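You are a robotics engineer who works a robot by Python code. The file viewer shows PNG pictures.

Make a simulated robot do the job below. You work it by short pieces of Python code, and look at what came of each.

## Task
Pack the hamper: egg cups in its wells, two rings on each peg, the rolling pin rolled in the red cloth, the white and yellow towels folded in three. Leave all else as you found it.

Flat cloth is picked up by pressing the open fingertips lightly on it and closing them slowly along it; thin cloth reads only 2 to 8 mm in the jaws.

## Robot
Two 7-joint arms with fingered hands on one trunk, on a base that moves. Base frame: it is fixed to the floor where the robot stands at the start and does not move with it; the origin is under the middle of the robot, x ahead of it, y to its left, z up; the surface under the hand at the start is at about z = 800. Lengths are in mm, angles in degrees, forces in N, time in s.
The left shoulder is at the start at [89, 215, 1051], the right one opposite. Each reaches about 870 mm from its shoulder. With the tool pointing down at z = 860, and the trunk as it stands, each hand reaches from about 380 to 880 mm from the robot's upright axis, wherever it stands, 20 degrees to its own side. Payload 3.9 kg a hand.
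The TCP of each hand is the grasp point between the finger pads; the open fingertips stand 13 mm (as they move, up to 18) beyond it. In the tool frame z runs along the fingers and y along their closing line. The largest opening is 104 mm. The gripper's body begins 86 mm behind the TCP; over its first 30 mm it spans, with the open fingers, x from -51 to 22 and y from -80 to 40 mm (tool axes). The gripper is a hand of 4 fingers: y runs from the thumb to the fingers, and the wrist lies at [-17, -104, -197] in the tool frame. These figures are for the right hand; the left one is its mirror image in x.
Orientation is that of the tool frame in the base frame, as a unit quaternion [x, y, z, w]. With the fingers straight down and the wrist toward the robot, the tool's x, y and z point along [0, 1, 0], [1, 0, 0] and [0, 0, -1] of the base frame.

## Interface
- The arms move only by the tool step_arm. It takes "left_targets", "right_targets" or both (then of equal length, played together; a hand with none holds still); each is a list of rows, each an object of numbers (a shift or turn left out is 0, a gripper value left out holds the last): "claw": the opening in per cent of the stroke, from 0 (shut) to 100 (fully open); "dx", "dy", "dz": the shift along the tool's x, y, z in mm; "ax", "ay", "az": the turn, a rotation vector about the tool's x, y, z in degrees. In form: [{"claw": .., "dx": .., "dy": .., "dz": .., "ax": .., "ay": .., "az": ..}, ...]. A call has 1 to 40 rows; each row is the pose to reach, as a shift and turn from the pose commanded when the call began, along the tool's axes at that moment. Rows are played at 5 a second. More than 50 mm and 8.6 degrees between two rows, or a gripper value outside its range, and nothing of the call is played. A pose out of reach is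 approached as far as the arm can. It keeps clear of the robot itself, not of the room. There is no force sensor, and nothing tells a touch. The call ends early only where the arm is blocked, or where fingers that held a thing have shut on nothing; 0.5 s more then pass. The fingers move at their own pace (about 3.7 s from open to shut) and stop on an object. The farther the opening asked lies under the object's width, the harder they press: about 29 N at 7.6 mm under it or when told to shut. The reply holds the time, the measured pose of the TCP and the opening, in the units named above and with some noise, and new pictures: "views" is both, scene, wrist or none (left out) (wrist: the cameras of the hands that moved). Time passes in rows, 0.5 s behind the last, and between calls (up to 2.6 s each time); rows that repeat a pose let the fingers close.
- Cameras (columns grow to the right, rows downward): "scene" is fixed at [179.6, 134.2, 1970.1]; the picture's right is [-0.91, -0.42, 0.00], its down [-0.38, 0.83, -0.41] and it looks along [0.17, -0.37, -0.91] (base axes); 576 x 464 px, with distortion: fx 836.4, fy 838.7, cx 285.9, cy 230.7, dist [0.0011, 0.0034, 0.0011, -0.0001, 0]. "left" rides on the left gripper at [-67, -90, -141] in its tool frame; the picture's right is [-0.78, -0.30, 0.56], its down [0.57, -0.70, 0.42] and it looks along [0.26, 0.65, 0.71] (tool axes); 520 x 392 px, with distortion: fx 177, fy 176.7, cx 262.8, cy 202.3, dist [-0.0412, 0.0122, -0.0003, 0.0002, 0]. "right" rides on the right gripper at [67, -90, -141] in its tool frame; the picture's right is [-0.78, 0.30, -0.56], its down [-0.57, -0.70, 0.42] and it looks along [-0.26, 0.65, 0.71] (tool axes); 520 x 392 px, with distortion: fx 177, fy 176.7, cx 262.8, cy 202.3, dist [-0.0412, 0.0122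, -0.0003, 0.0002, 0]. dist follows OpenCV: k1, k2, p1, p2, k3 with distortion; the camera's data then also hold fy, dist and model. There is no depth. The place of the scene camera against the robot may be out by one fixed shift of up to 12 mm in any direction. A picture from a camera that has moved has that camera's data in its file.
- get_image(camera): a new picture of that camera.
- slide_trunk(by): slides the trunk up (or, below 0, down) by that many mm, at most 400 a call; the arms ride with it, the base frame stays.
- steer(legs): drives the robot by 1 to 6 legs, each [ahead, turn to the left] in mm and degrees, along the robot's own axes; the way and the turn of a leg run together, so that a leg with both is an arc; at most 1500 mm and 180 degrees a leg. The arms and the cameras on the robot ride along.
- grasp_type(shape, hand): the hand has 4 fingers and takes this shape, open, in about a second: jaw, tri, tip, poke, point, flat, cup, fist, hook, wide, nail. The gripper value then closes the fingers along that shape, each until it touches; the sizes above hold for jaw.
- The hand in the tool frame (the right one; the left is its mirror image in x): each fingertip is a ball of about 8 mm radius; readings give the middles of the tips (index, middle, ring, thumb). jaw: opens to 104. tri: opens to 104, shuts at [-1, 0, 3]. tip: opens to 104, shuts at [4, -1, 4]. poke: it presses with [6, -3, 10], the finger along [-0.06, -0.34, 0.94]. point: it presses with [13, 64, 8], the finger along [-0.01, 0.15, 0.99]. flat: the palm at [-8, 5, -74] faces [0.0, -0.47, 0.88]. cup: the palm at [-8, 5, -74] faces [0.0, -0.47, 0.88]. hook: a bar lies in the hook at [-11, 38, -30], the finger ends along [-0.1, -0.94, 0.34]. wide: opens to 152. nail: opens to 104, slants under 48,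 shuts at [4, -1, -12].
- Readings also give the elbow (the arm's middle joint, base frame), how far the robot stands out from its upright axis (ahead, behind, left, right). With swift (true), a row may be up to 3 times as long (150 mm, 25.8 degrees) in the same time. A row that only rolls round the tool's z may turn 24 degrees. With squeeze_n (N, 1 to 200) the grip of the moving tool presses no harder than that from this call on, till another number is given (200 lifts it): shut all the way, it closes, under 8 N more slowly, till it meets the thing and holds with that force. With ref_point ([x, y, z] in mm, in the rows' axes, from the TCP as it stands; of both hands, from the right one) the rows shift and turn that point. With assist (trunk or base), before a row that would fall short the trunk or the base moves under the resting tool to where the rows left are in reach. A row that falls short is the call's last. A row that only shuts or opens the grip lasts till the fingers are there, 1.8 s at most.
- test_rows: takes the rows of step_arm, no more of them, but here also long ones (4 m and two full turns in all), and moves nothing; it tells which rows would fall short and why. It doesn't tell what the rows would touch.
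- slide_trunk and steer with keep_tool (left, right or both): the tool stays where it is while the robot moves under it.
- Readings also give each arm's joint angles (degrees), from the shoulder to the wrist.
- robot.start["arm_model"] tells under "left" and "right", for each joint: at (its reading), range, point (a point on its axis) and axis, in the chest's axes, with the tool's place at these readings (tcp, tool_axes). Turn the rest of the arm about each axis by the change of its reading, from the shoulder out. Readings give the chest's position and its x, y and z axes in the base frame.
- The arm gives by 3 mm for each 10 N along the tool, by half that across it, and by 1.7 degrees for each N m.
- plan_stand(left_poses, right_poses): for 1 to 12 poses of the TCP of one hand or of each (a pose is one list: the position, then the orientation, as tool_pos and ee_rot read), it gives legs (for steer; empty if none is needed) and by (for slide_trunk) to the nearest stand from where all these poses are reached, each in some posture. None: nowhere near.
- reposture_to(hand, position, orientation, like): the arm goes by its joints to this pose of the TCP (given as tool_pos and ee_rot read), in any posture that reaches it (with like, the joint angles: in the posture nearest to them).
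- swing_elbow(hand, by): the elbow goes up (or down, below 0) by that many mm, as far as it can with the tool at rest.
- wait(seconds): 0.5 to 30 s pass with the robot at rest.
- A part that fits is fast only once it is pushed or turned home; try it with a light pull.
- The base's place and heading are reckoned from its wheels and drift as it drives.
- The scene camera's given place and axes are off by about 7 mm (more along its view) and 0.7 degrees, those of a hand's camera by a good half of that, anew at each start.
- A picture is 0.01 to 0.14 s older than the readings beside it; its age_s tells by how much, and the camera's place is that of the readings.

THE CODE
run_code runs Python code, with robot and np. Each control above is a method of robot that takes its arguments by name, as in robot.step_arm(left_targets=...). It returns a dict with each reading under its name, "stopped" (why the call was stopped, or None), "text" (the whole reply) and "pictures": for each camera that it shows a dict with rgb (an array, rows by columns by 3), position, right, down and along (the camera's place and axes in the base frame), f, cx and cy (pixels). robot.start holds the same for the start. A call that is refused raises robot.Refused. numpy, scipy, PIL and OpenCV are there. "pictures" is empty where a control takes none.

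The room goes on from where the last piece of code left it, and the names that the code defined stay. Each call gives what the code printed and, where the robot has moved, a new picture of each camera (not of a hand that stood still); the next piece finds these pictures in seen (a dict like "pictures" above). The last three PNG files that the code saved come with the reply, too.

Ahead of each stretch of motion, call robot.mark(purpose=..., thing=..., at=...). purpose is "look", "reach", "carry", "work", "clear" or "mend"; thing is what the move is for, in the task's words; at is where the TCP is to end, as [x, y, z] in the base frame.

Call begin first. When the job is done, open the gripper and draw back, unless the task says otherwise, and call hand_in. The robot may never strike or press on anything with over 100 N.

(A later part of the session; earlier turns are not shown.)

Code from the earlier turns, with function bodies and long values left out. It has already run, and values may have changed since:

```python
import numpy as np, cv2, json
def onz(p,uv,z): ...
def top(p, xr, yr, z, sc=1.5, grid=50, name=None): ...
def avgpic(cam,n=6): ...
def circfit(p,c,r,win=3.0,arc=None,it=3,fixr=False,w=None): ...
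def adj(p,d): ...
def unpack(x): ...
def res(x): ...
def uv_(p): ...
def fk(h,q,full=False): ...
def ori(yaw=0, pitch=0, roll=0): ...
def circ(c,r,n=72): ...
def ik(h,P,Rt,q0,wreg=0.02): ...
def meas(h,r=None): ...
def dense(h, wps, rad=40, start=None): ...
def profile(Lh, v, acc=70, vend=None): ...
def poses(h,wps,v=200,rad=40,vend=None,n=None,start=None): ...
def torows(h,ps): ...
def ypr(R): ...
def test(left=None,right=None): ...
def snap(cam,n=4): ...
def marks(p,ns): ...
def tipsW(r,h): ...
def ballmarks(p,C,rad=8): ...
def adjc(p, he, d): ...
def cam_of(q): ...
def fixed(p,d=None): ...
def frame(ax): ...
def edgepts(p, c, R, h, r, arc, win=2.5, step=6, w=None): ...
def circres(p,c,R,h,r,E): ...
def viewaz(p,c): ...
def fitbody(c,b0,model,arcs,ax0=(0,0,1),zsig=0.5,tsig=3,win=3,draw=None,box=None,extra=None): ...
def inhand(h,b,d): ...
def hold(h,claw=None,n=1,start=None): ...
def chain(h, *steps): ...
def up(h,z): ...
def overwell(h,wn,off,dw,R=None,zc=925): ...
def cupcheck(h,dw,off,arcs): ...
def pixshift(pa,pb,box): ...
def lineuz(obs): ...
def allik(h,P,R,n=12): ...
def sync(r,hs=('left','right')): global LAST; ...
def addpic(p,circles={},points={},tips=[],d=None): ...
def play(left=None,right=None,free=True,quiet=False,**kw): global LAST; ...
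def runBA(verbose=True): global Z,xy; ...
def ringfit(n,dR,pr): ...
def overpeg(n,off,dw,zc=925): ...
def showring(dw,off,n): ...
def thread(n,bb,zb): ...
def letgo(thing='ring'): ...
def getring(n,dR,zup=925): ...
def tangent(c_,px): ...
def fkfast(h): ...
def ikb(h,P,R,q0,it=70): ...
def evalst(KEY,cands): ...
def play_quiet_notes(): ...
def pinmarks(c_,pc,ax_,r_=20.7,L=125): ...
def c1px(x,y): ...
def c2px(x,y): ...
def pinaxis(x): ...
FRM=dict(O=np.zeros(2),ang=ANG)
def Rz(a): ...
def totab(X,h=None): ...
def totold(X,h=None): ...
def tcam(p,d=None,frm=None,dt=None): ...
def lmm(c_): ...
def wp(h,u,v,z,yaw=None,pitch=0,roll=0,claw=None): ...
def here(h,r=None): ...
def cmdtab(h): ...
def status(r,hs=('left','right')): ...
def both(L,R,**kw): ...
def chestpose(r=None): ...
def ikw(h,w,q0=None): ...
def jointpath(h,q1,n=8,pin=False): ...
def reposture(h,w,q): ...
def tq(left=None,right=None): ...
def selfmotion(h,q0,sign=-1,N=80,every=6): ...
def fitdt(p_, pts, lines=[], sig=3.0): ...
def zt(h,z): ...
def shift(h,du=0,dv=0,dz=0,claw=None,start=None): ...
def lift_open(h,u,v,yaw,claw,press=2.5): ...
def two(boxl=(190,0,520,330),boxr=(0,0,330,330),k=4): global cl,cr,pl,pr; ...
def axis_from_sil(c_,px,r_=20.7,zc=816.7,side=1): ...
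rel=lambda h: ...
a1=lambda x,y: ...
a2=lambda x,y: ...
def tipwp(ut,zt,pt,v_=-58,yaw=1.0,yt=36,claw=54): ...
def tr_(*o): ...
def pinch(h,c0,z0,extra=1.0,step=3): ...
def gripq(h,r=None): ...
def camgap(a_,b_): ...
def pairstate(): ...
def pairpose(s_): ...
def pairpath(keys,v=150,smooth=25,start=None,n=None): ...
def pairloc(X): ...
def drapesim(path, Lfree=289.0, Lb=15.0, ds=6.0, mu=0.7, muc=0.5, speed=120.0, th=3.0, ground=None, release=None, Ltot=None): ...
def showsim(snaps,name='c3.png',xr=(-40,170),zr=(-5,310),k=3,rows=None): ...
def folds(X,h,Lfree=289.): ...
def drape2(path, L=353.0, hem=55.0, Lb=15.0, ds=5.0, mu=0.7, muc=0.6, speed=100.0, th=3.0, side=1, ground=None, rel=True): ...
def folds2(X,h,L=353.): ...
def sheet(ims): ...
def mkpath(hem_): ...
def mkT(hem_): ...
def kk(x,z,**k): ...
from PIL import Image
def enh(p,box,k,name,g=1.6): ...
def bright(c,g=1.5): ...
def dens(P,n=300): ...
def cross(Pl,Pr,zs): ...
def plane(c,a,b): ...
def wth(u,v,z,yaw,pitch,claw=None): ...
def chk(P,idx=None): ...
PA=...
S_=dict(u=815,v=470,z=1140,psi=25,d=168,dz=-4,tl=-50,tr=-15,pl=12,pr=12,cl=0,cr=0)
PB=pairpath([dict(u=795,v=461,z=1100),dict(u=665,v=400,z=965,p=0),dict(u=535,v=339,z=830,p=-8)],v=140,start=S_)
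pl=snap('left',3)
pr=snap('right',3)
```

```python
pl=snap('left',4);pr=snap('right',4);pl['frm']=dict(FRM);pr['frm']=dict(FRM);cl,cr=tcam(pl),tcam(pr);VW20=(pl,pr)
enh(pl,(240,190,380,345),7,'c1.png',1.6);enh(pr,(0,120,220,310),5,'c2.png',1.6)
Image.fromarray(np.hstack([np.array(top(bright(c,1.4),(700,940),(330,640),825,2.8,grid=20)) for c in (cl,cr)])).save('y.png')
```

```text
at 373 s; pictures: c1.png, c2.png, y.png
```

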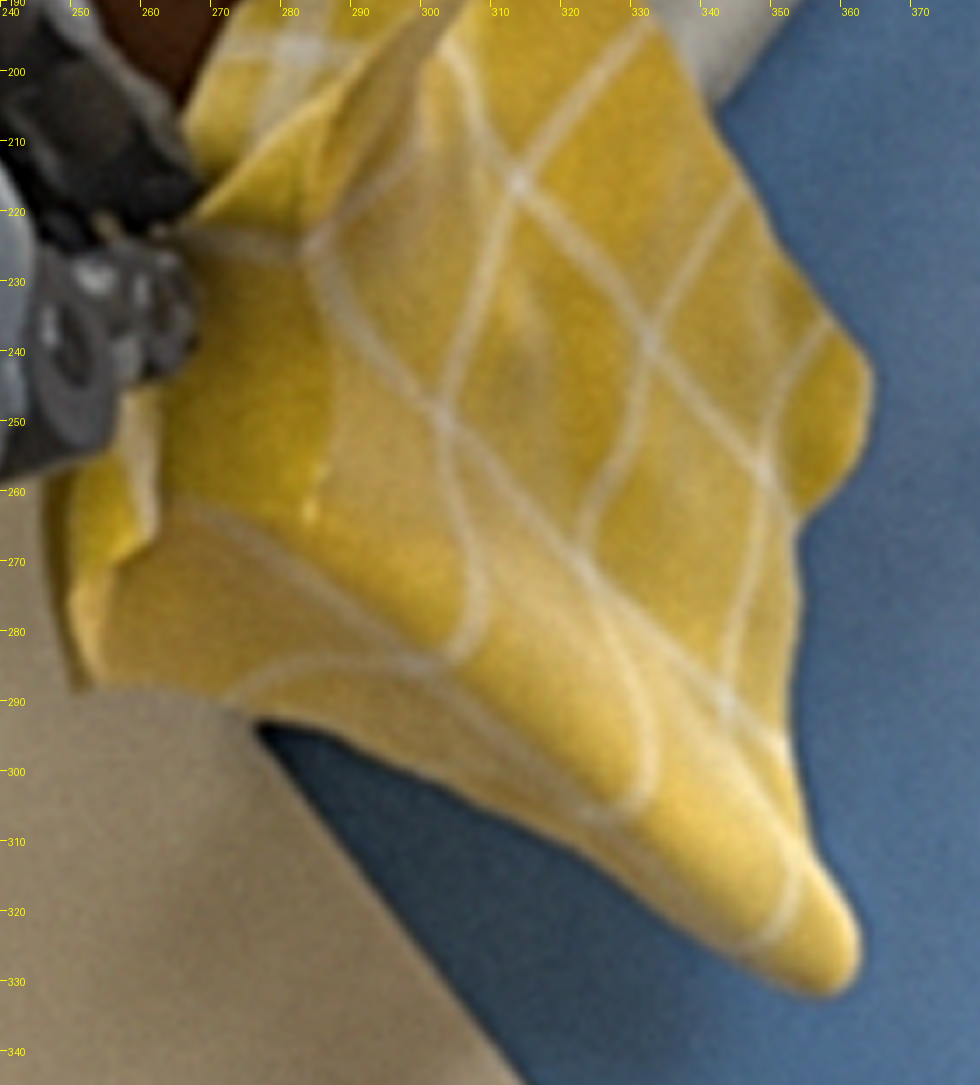

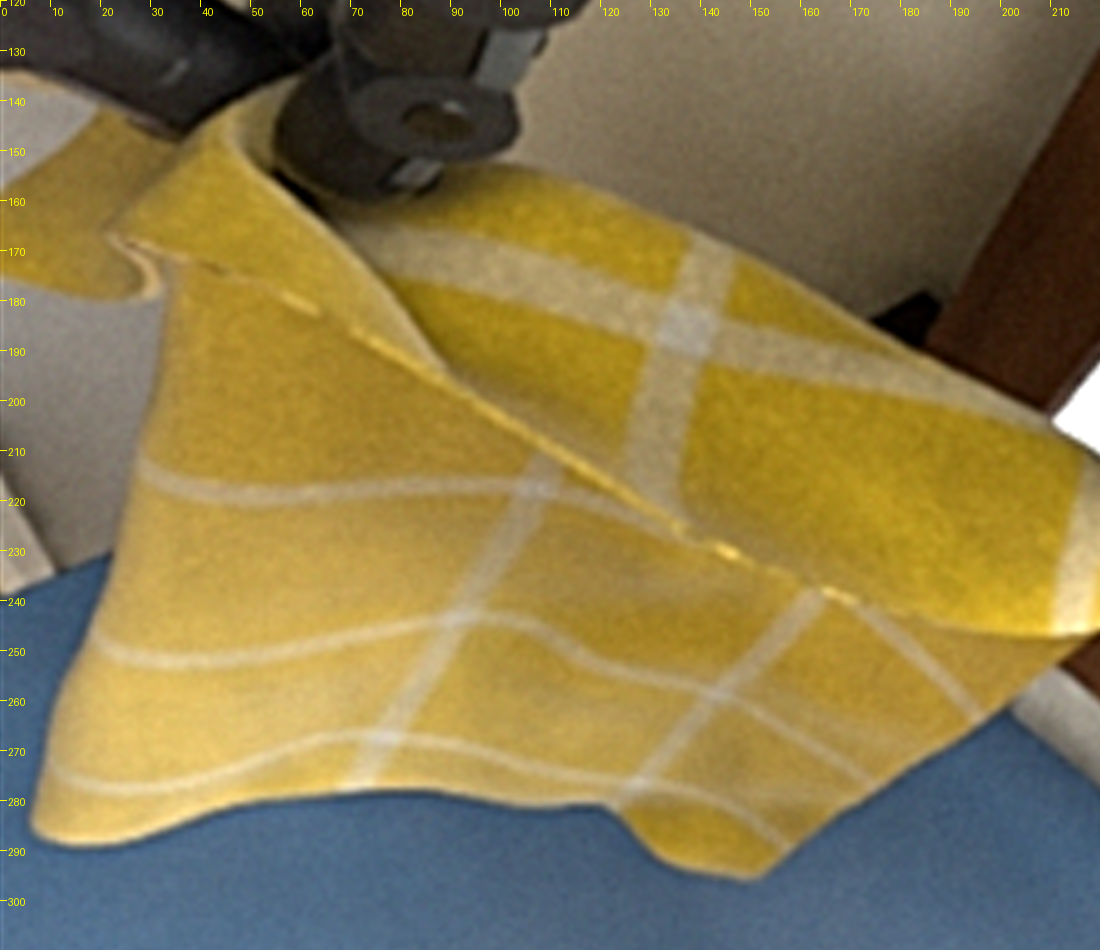

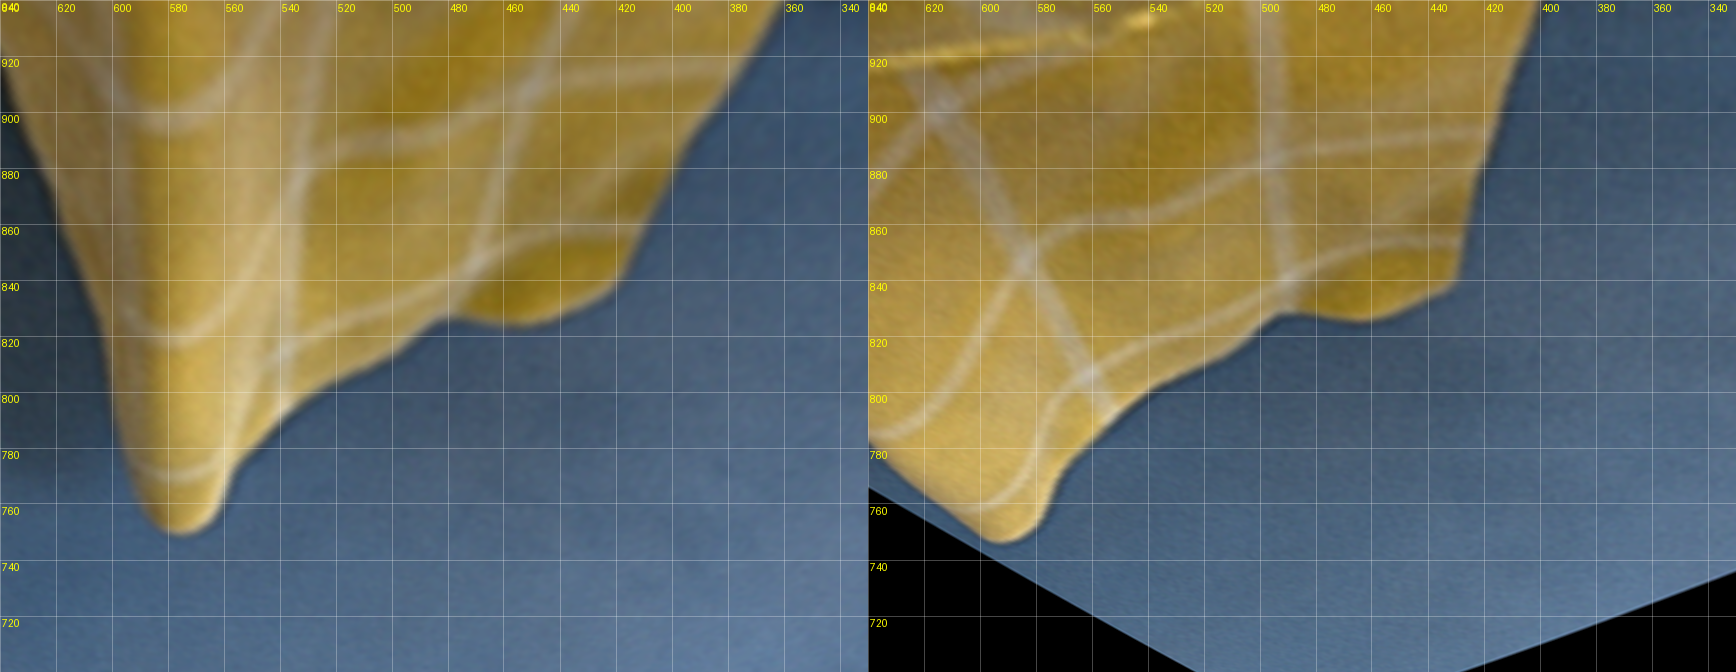

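```python
Y={}
for nm,a,b in [('R3',(314,216),(178,247)),('M3',(303,249),(107,217)),('R4',(333,239),(143,258)),('M4',(323,270),(92,244)),('R5',(349,257),(128,277)),('M5',(343.5,290),(77,267)),('Dc',(364.5,243),(151,296)),('Mh',(353,298),(72,278)),('bulge',(362,327),(14,289))]:
    print(nm,end=' ');Y[nm]=tr_((cl,a),(cr,b))
for a,b in [('R4','R5'),('M3','M4'),('M4','M5'),('R4','M4'),('R5','M5'),('M5','Mh')]: print(a,b,np.linalg.norm(Y[a]-Y[b]).round(1))
print(cl['position'].round(),cr['position'].round())
for tl,tr in [(-25,5),(-20,10),(-15,15),(-10,20)]:
    P=pairpath([dict(tl=tl,tr=tr,z=1110)],v=100);print(tl,tr,end=' ');chk(P,[len(P['left'])-1])
```

```text
R3 [878.1 455.5 971.6] [4.1 4.1]
M3 [ 815.3  529.4 1028.9] [3. 3.]
R4 [833.6 477.7 951.2] [3.6 3.6]
M4 [805.4 534.6 963.7] [2.2 2.2]
R5 [822.  480.2 883.2] [2.9 2.9]
M5 [790.5 540.2 893.7] [3.3 3.3]
Dc [829.9 429.1 846.2] [3.2 3.2]
Mh [783.6 540.9 856.1] [3.4 3.4]
bulge [742.7 569.4 869.1] [2.8 2.8]
R4 R5 69.0
M3 M4 66.2
M4 M5 71.8
R4 M4 64.8
R5 M5 68.5
M5 Mh 38.3
[ 643.  537. 1255.] [ 722.  436. 1262.]
-25 5 8 [ 780.  546. 1108.] [ 85.  43. -54.  74.  71. -62.  21.] 43.0 | [ 850.  394. 1112.] [ 87.  51. -63.  85.  57. -71.  54.] 44.0 gap 106.0
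-20 10 9 [ 780.  546. 1108.] [ 86.  43. -56.  76.  68. -63.  29.] 43.0 | [ 850.  394. 1112.] [ 86.  52. -61.  85.  60. -69.  49.] 46.0 gap 105.0
-15 15 11 [ 780.  546. 1108.] [ 87.  43. -58.  77.  64. -64.  36.] 43.0 | [ 850.  394. 1112.] [ 84.  52. -59.  85.  63. -67.  42.] 48.0 gap 104.0
-10 20 12 [ 780.  546. 1108.] [ 88.  43. -61.  78.  61. -66.  42.] 43.0 | [ 850.  394. 1112.] [ 83.  52. -56.  84.  66. -65.  36.] 50.0 gap 105.0
at 373 s; pictures: none, as the robot has not moved
```

```python
print(onz(cl,np.array([(300,285),(273,290)]),1030).round(),onz(cl,np.array([(327,307),(318,311)]),964).round())
P=pairpath([dict(tl=-15,tr=12,z=1108)],v=130)
robot.mark(purpose='work',thing='yellow towel, lay it flat on the table',at=P['left'][-1][0].tolist())
try: r=play(**P,free=False)
except Exception as e: print('EXC',e)
gripq('left')
```

```text
[[ 780.  569. 1030.]
 [ 810.  602. 1030.]] [[764. 573. 964.]
 [771. 587. 964.]]
left t 375.6 uvz [ 780.7  546.  1105.6] ypr [ 9.9 12.2 -0.1] err [ 1.2 -0.1 -0.4] rot 0.3 open 6.6 q [85, 42, -56, 77, 62, -65, 35] elbow [309, 588, 1153]
right t 375.6 uvz [ 850.6  394.6 1110.2] ypr [37.  12.1 -0.2] err [0.1 0.7 0.2] rot 0.2 open 0.0 q [89, 54, -66, 86, 64, -65, 48] elbow [615, -16, 1185]
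left tips [[-7.9, 9.9, 2.8], [11.5, 11.0, 3.3], [29.5, 5.6, 1.6], [0.6, 0.5, -0.8]] thumb gaps [13.2 15.7]
at 376 s; pictures: scene, right, left
```

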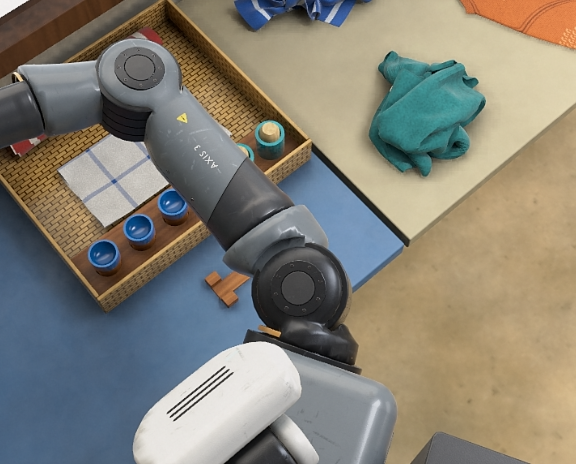

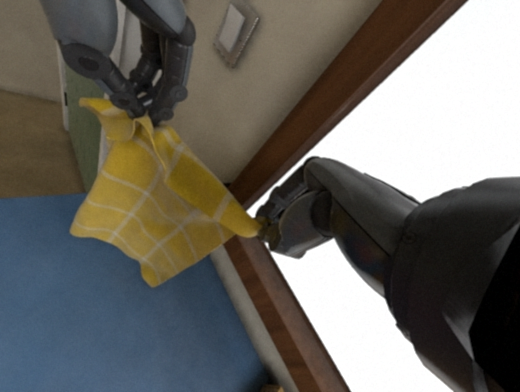

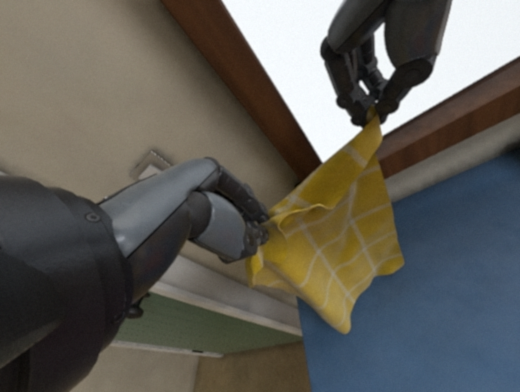

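```python
pl=snap('left',4);pr=snap('right',4);pl['frm']=dict(FRM);pr['frm']=dict(FRM);cl,cr=tcam(pl),tcam(pr);VW21=(pl,pr)
enh(pl,(220,90,440,350),4,'c1.png',1.5);enh(pr,(40,40,290,310),4,'c2.png',1.5)
Image.fromarray(np.hstack([np.array(top(bright(c,1.4),(700,940),(330,640),825,2.8,grid=20)) for c in (cl,cr)])).save('y.png')
```

```text
at 376 s; pictures: c1.png, c2.png, y.png
```

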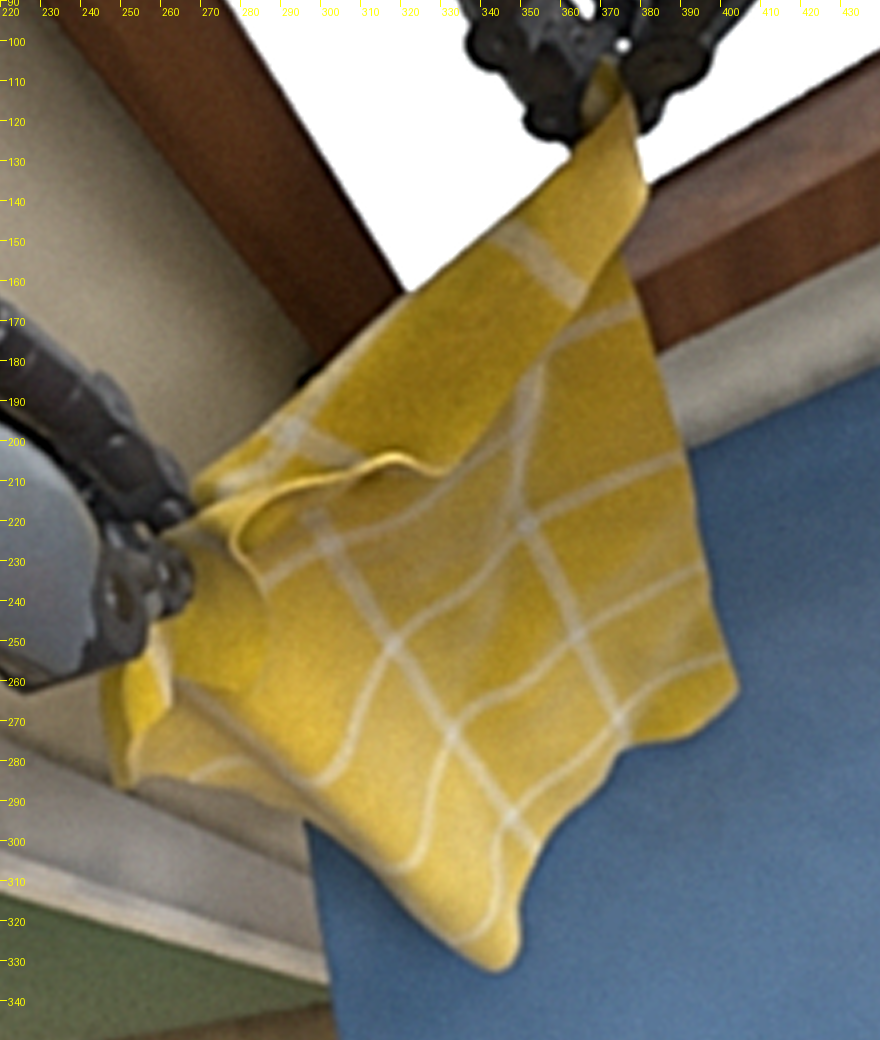

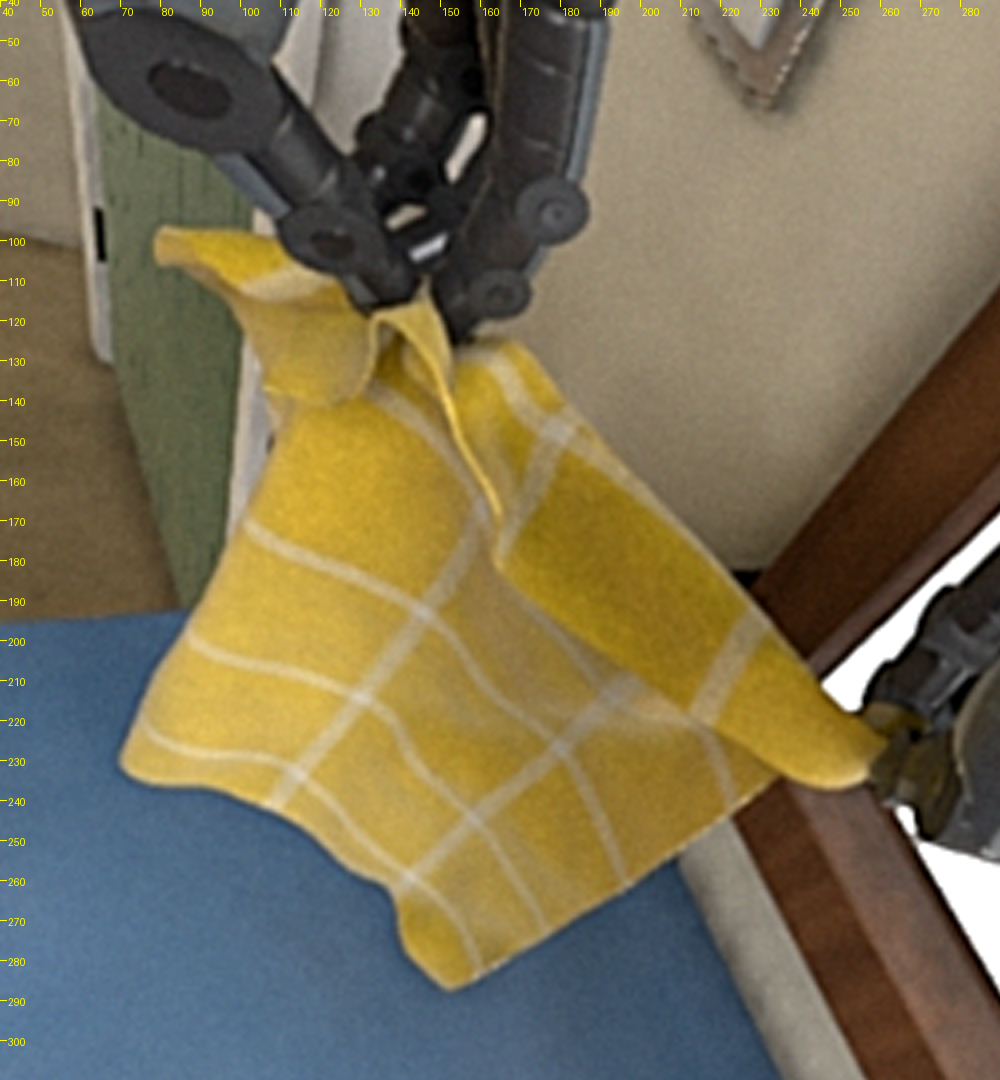

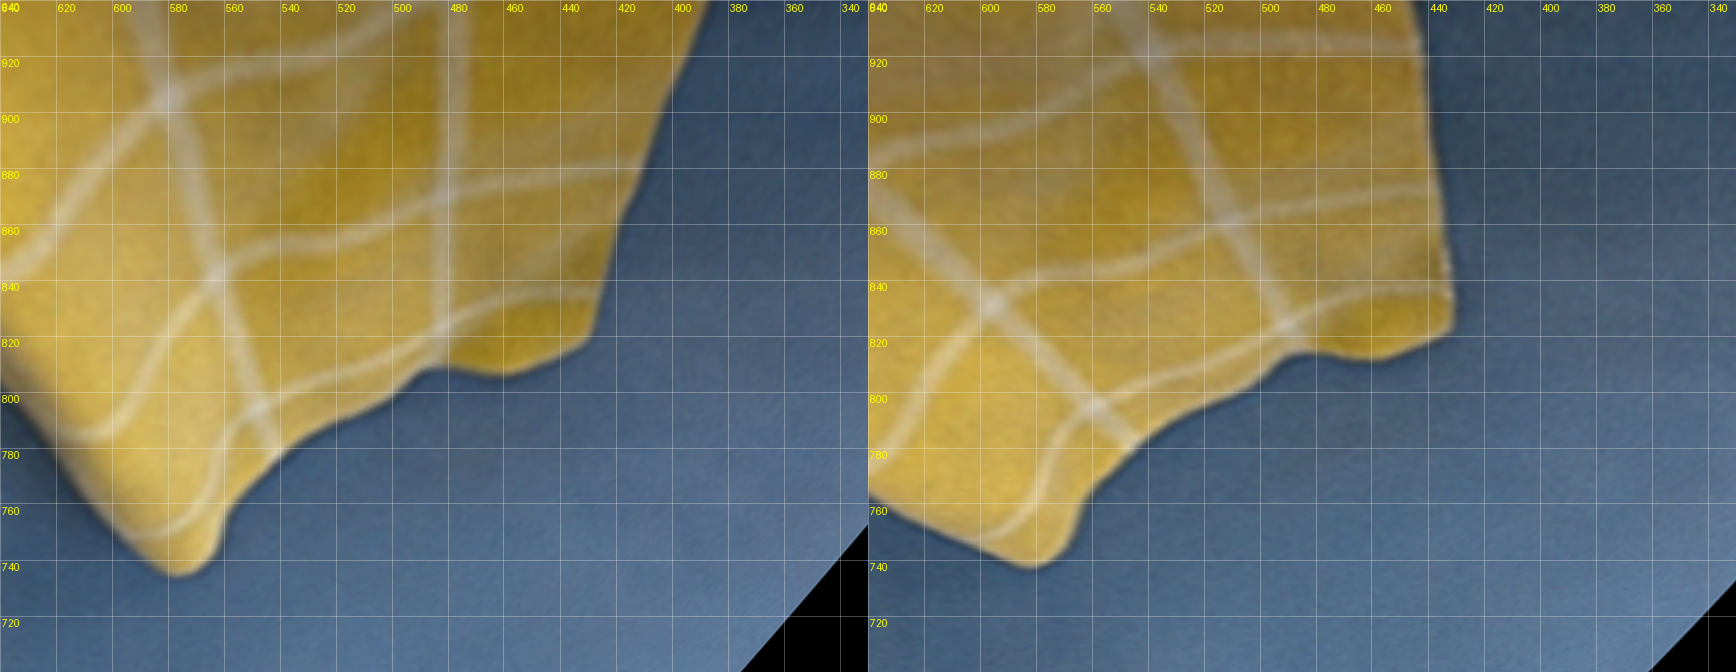

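```python
P=pairpath([dict(u=785,v=474,z=1072,psi=23),dict(u=670,v=452,z=955,psi=18,p=2),dict(u=535,v=425,z=835,psi=15,p=-8,tl=-18,tr=12)],v=130,smooth=30)
chk(P);t=tq(**P);print(len(P['left']),t)
if 'every row' in t:
    robot.mark(purpose='work',thing='yellow towel, lay it flat on the table',at=P['left'][-1][0].tolist())
    try: r=play(**P,free=False)
    except Exception as e: print('EXC',e)
    pl=snap('left',4);pr=snap('right',4);pl['frm']=dict(FRM);pr['frm']=dict(FRM);cl,cr=tcam(pl),tcam(pr);VW22=(pl,pr)
    Image.fromarray(np.hstack([np.array(top(bright(c,1.1),(480,900),(300,640),798,2.4,grid=20)) for c in (cl,cr)])).save('y.png')
```

```text
0 [ 774.  547. 1099.] [ 85.  45. -58.  80.  64. -64.  36.] 45.0 | [ 844.  394. 1103.] [ 84.  53. -60.  87.  60. -68.  48.] 47.0 gap 98.0
4 [ 719.  545. 1034.] [ 75.  54. -58.  96.  63. -62.  39.] 53.0 | [ 780.  389. 1038.] [ 80.  56. -65. 103.  54. -72.  64.] 43.0 gap 94.0
8 [655. 534. 965.] [ 66.  61. -58. 109.  63. -62.  40.] 52.0 | [708. 375. 969.] [ 76.  57. -69. 115.  51. -77.  77.] 38.0 gap 88.0
12 [585. 520. 899.] [ 55.  68. -56. 121.  61. -62.  39.] 35.0 | [633. 359. 903.] [ 71.  56. -73. 125.  48. -82.  88.] 29.0 gap 84.0
17 [513. 506. 833.] [ 42.  72. -55. 129.  56. -61.  37.] 22.0 | [557. 344. 837.] [ 63.  50. -77. 130.  41. -88.  96.] 21.0 gap 79.0
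18 every row is in reach
left t 380.3 uvz [512.8 506.7 832.4] ypr [-3.  -8.  -0.2] err [-0.5  0.5 -0.6] rot 0.2 open 6.2 q [46, 74, -59, 130, 57, -58, 39] elbow [110, 658, 1079]
right t 380.3 uvz [556.4 344.  837.1] ypr [27.4 -7.9  0. ] err [-0.3  0.2  0.1] rot 0.4 open 0.0 q [69, 52, -83, 131, 44, -84, 100] elbow [615, -36, 1086]
at 380 s; pictures: scene, right, left, y.png
```

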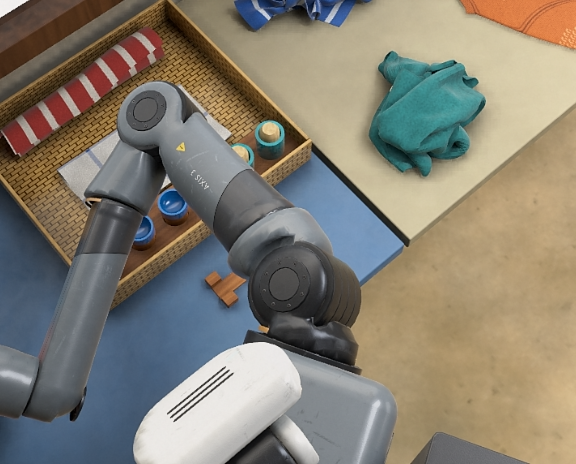

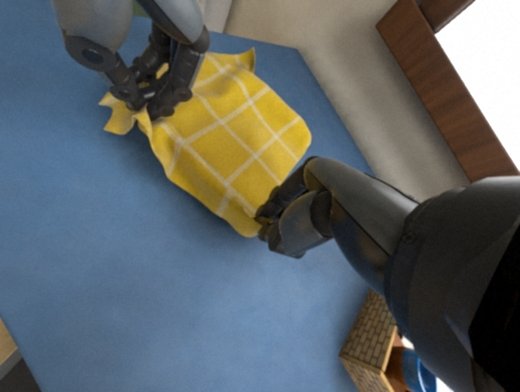

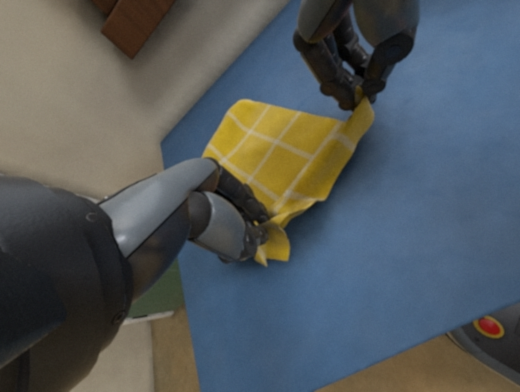

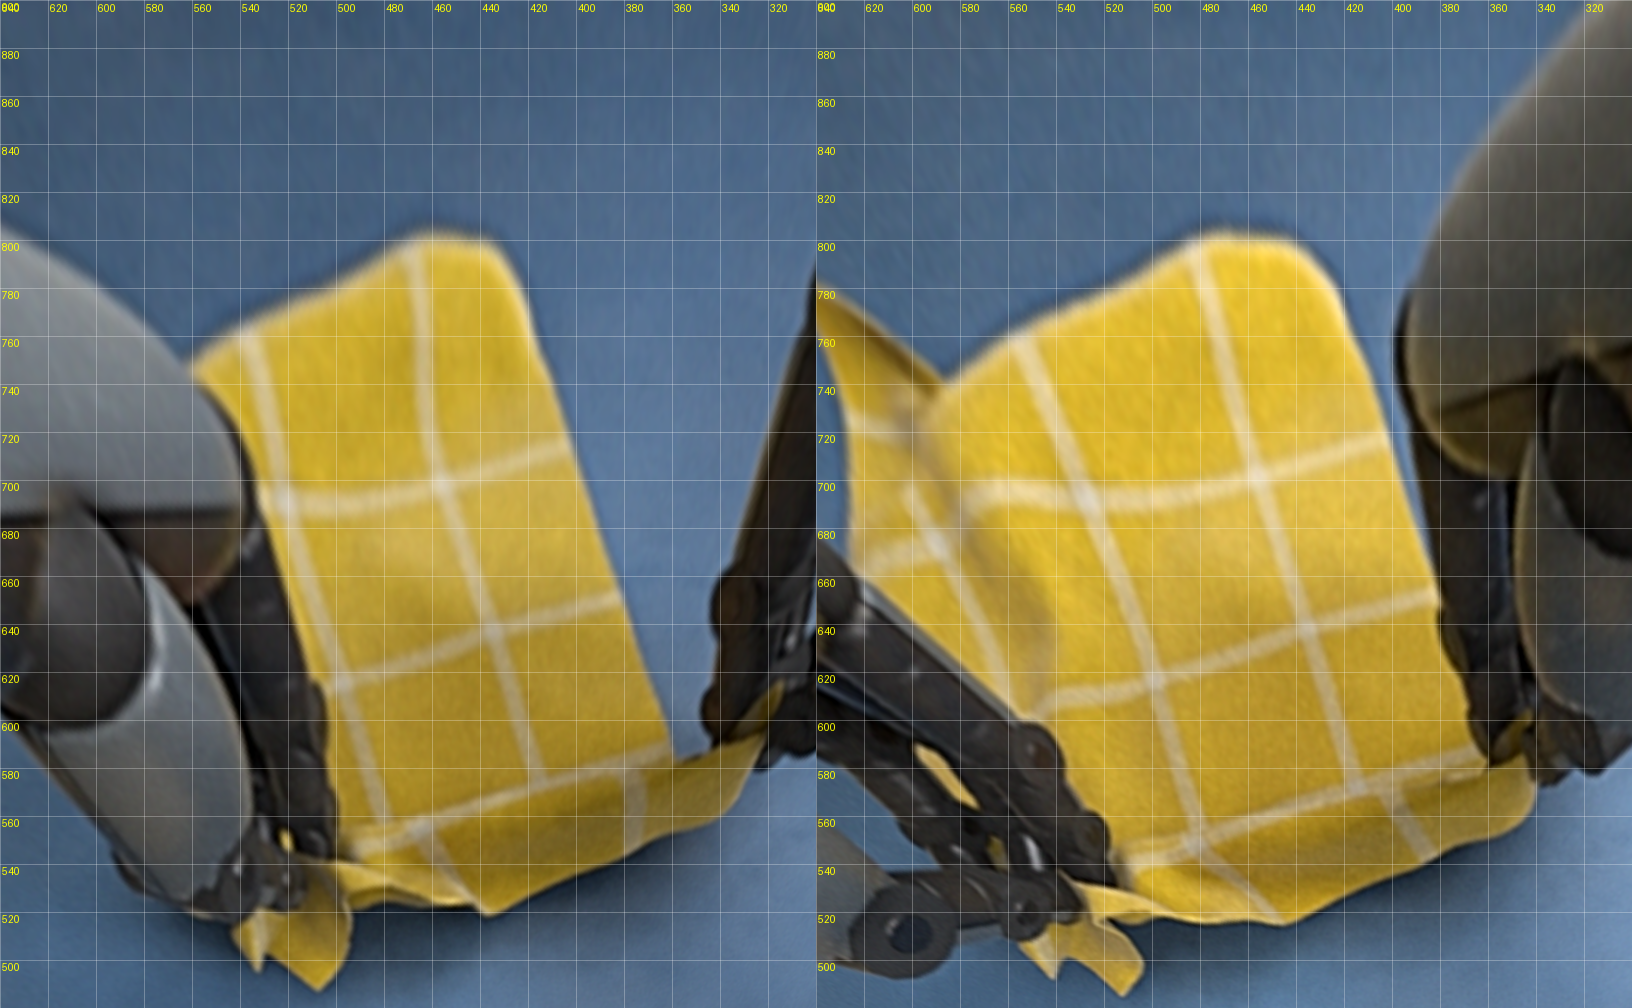

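```python
enh(pl,(195,85,385,275),5,'c1.png',1.1);enh(pr,(150,35,325,245),5,'c2.png',1.1)
for u_,pp in [(470,-14),(455,-18),(440,-20)]:
    P=pairpath([dict(u=u_,v=425-(535-u_)*0.25,p=pp,z=832)],v=100);print(u_,end=' ');chk(P,[len(P['left'])-1])
```

```text
470 5 [448. 490. 830.] [ 37.  79. -53. 139.  59. -65.  40.] 7.0 | [492. 328. 834.] [ 70.  49. -83. 137.  49. -89. 106.] 11.0 gap 71.0
455 6 [433. 486. 830.] [ 40.  80. -55. 140.  62. -68.  40.] 6.0 | [477. 324. 834.] [ 73.  50. -84. 137.  55. -87. 107.] 10.0 gap 66.0
440 6 [418. 482. 830.] [ 40.  81. -55. 142.  64. -69.  41.] 3.0 | [462. 320. 834.] [ 75.  49. -85. 138.  58. -86. 109.] 9.0 gap 63.0
at 380 s; pictures: c1.png, c2.png
```

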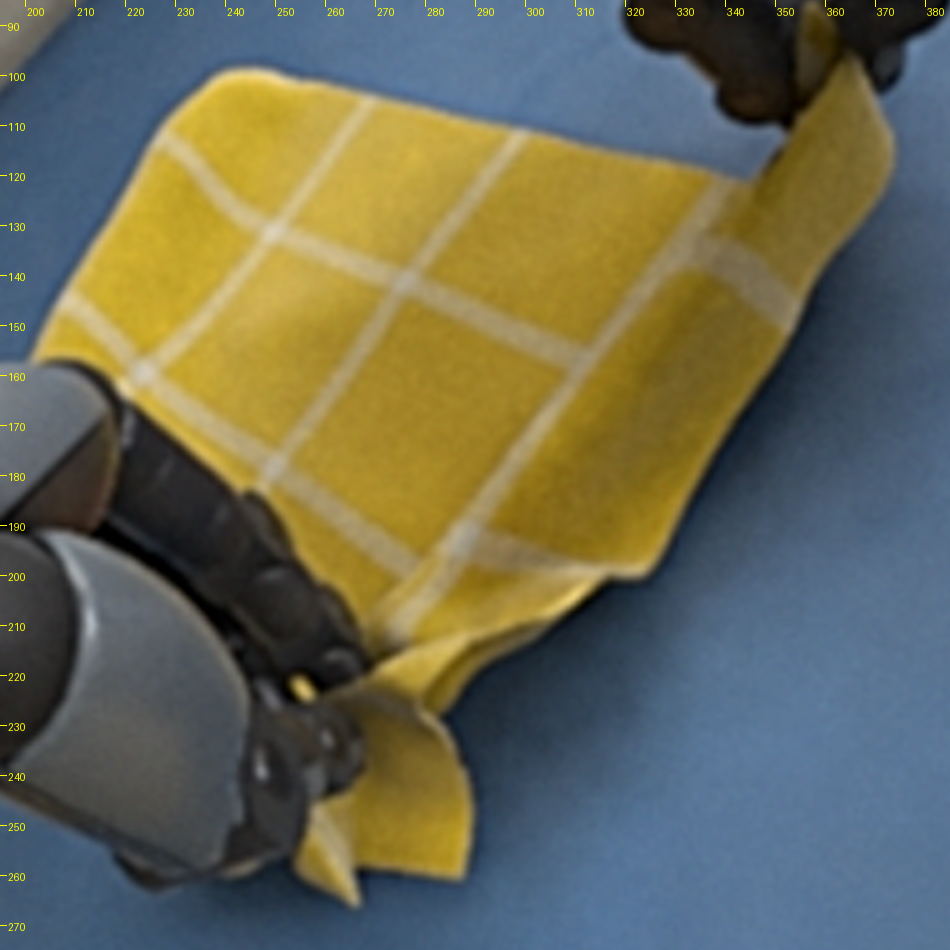

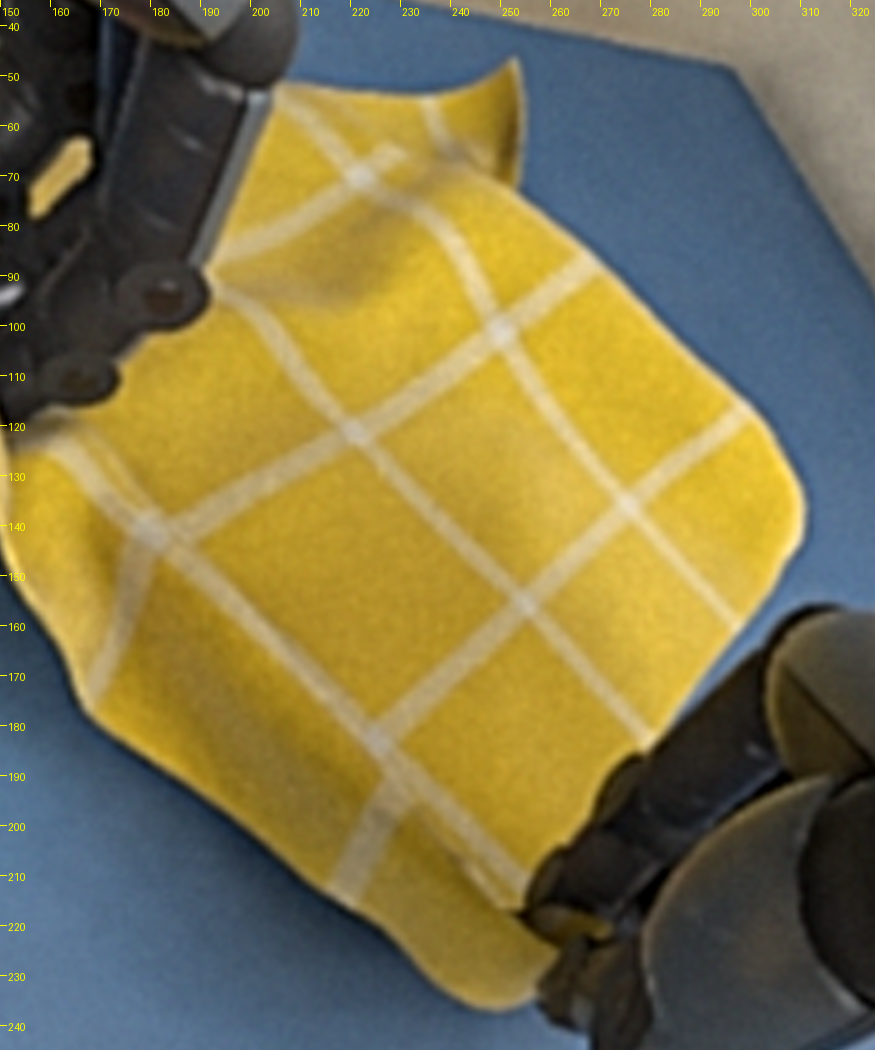

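```python
Y={}
for nm,a,b in [('R3',(276,141.5),(255,156)),('M3',(249.5,178.5),(221,121.5)),('R4',(249.5,131),(275.5,136)),('M4',(223.5,159.5),(250,101)),('R5',(228,112),(299,116.5)),('M5',(208,144),(269,86.5)),('E4',(269,105),(297.5,160)),('E3',(299.5,111),(280,184)),('R2',(311,157),(226,183))]:
    print(nm,end=' ');Y[nm]=tr_((cl,a),(cr,b))
for a,b in [('R3','R4'),('R4','R5'),('M4','M5'),('R4','M4'),('R4','E4')]: print(a,b,np.linalg.norm(Y[a]-Y[b]).round(1))
for k in [dict(u=465,v=407,p=-12,z=850,tl=-25,tr=15),dict(u=455,v=415,p=-14,z=850,tl=-28,tr=12),dict(u=455,v=430,p=-14,z=840,tl=-30,tr=10,psi=12)]:
    P=pairpath([k],v=100);print(end=' ');chk(P,[len(P['left'])-1]);print(tq(**P))
```

```text
R3 [637.5 434.8 797.9] [0.3 0.3]
M3 [615.2 497.7 799.2] [0.4 0.4]
R4 [701.1 456.1 797.3] [0.6 0.6]
M4 [677.  517.1 809.7] [1. 1.]
R5 [740.7 463.7 827.8] [1.8 1.8]
M5 [704.6 520.2 833. ] [1.6 1.6]
E4 [720.  403.4 795.3] [1. 1.]
E3 [652.8 381.2 797.2] [0.1 0.1]
R2 [574.  415.1 797.5] [0.9 0.9]
R3 R4 67.1
R4 R5 50.6
M4 M5 36.2
R4 M4 66.7
R4 E4 56.1
 5 [443. 488. 848.] [ 35.  82. -47. 141.  64. -62.  31.] 4.0 | [487. 326. 852.] [ 72.  51. -83. 140.  50. -89. 105.] 6.0 gap 88.0
every row is in reach
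 6 [433. 496. 848.] [ 35.  84. -46. 141.  69. -63.  26.] 4.0 | [477. 334. 852.] [ 77.  49. -85. 138.  55. -88. 110.] 9.0 gap 85.0
every row is in reach
 6 [438. 512. 838.] [ 35.  83. -46. 137.  72. -61.  17.] 10.0 | [472. 348. 842.] [ 78.  44. -87. 135.  55. -89. 116.] 14.0 gap 86.0
every row is in reach
at 380 s; pictures: scene
```

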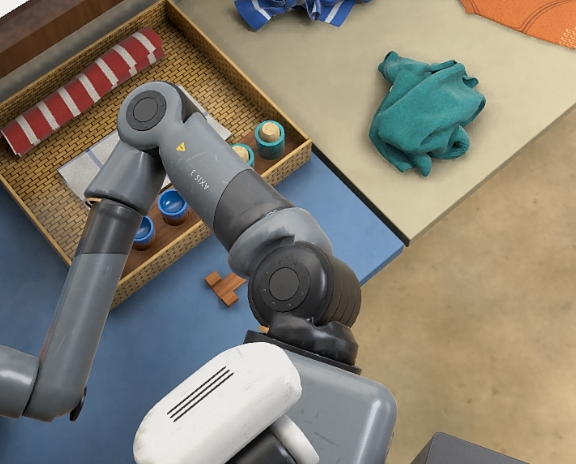

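```python
P=pairpath([dict(u=448,v=420,p=-15,z=850,tl=-28,tr=12)],v=110);chk(P,[len(P['left'])-1]);t=tq(**P);print(t)
if 'every row' in t:
    robot.mark(purpose='work',thing='yellow towel, draw it flat on the table',at=P['left'][-1][0].tolist())
    try: r=play(**P,free=False)
    except Exception as e: print('EXC',e)
    pl=snap('left',4);pr=snap('right',4);pl['frm']=dict(FRM);pr['frm']=dict(FRM);cl,cr=tcam(pl),tcam(pr);VW23=(pl,pr)
    Image.fromarray(np.hstack([np.array(top(bright(c,1.1),(420,840),(300,640),798,2.4,grid=20)) for c in (cl,cr)])).save('y.png')
```

```text
5 [426. 501. 848.] [ 34.  85. -45. 141.  70. -63.  25.] 4.0 | [470. 339. 852.] [ 79.  47. -86. 137.  57. -87. 111.] 10.0 gap 83.0
every row is in reach
left t 382.0 uvz [425.9 501.6 847.8] ypr [-13.  -15.2  -0.1] err [-0.3  0.5 -0.2] rot 0.2 open 6.2 q [44, 89, -56, 142, 71, -58, 27] elbow [56, 656, 1131]
right t 382.0 uvz [469.2 338.6 852.2] ypr [ 27.  -15.   -0.2] err [-0.5 -0.3  0.2] rot 0.2 open 0.0 q [71, 45, -80, 137, 53, -93, 108] elbow [615, -1, 1080]
at 382 s; pictures: scene, right, left, y.png
```

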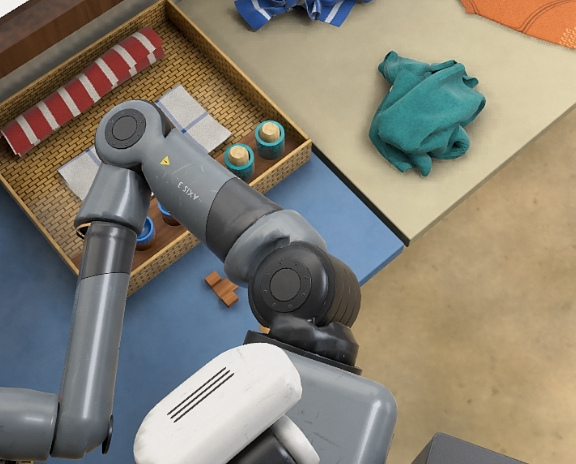

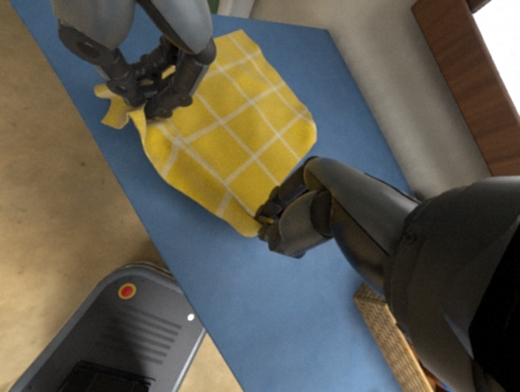

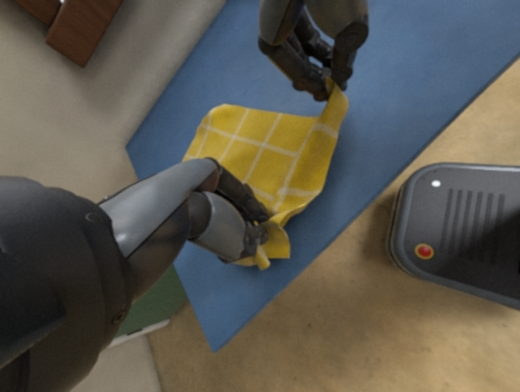

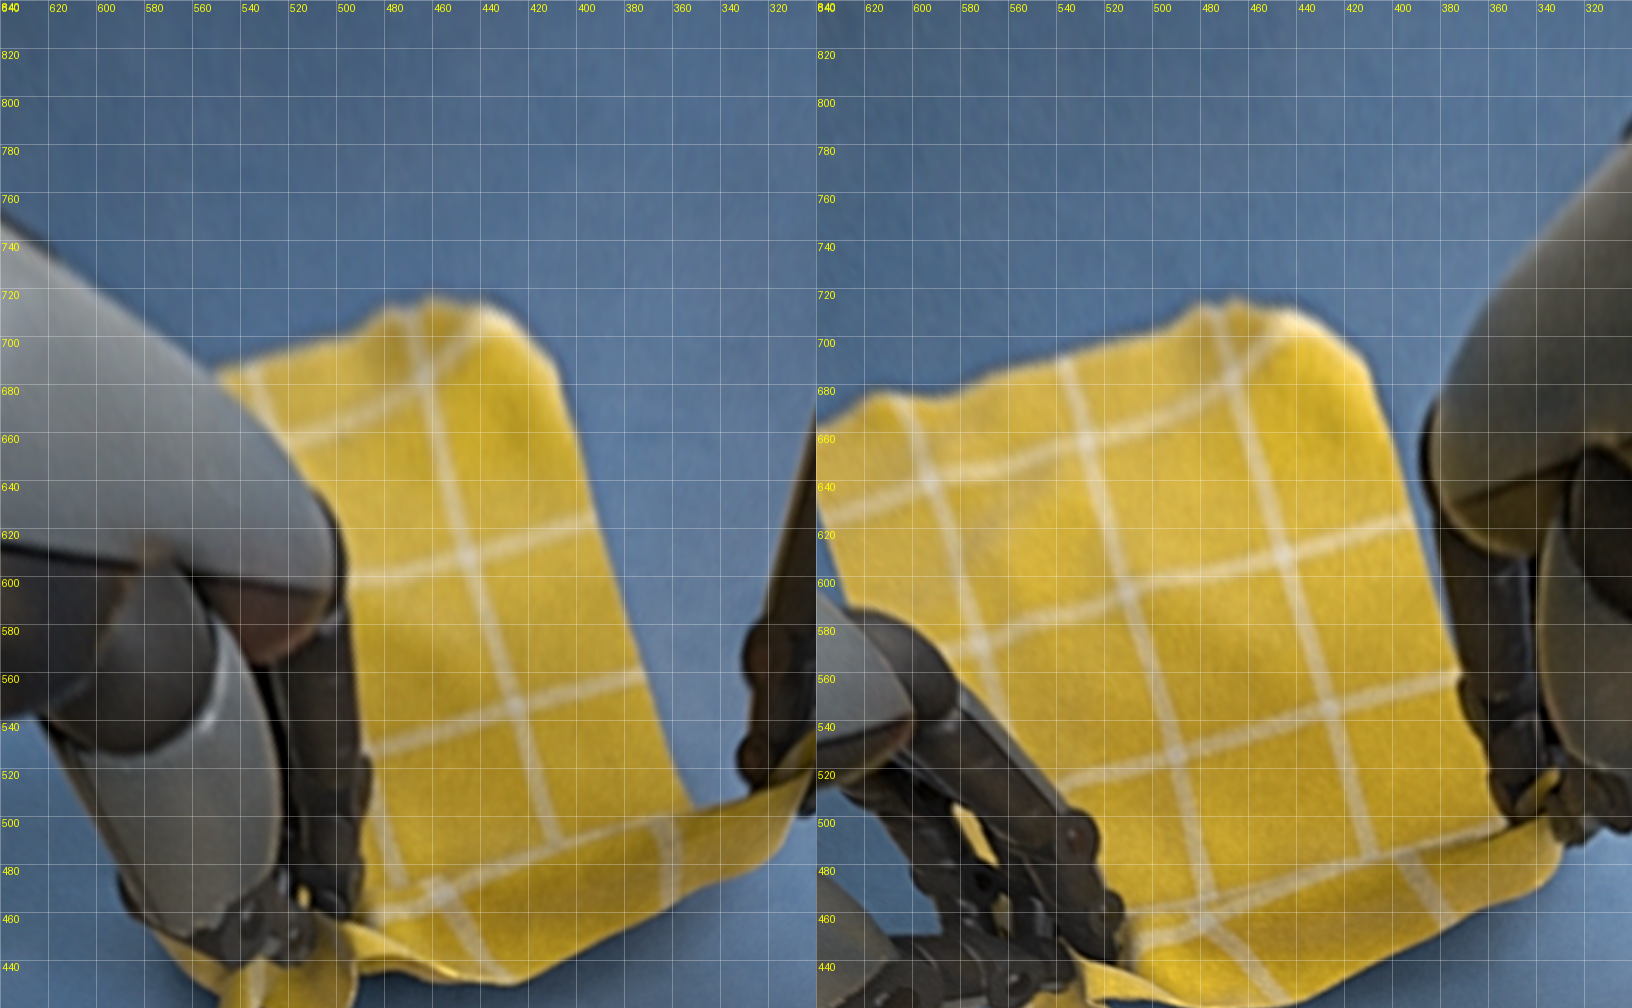

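```python
P1=pairpath([dict(c=45)],n=5)
for h in P1: P1[h]=[(p,R,c) for (p,R,_),c in zip(P1[h],[25,45,45,45,45])]
S_={**pairstate(),'cl':45,'cr':45}
P2=pairpath([dict(u=460,v=428,z=880,p=-12),dict(u=545,v=482,z=872,psi=16,d=174,p=-2,tl=-15,tr=11),dict(u=575.6,v=502,z=840,d=176,p=0.3,tl=-11,tr=11)],v=150,start=S_,smooth=25)
P={h:P1[h]+P2[h] for h in P1};chk(P2);t=tq(**P);print(len(P['left']),t)
if 'every row' in t:
    robot.mark(purpose='reach',thing='side edges of the yellow towel at its one-third line',at=P['left'][-1][0].tolist())
    r=play(**P)
    pl=snap('left',4);pr=snap('right',4);pl['frm']=dict(FRM);pr['frm']=dict(FRM);cl,cr=tcam(pl),tcam(pr);VW24=(pl,pr)
    Image.fromarray(np.hstack([np.array(top(bright(c,1.1),(390,760),(320,680),797,2.4,grid=20)) for c in (cl,cr)])).save('y.png')
```

```text
0 [430. 503. 856.] [ 34.  86. -44. 141.  71. -63.  25.] 4.0 | [473. 341. 860.] [ 80.  48. -85. 138.  57. -87. 111.] 10.0 gap 85.0
2 [453. 519. 876.] [ 36.  86. -42. 139.  73. -60.  25.] 8.0 | [497. 356. 880.] [ 82.  48. -84. 135.  57. -87. 109.] 13.0 gap 89.0
4 [497. 549. 872.] [ 37.  82. -45. 131.  66. -57.  30.] 19.0 | [544. 383. 876.] [ 77.  46. -82. 128.  48. -88. 103.] 24.0 gap 88.0
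6 [535. 575. 855.] [ 38.  76. -48. 124.  57. -54.  35.] 30.0 | [583. 407. 859.] [ 69.  42. -78. 120.  38. -88.  96.] 27.0 gap 85.0
8 [551. 587. 838.] [ 37.  72. -49. 119.  53. -53.  36.] 37.0 | [600. 417. 842.] [ 64.  39. -76. 115.  33. -87.  93.] 28.0 gap 84.0
14 every row is in reach
left t 386.5 uvz [551.3 586.9 837.4] ypr [ 4.9  0.1 -0.1] err [-0.1  0.3 -0.6] rot 0.2 open 44.1 q [44, 76, -58, 120, 54, -48, 40] elbow [100, 658, 1082]
right t 386.5 uvz [600.4 417.3 841.6] ypr [27.   0.3 -0.3] err [ 0.6 -0.1 -0.4] rot 0.3 open 45.6 q [74, 42, -85, 116, 38, -82, 99] elbow [614, 20, 1083]
at 386 s; pictures: scene, right, left, y.png
```

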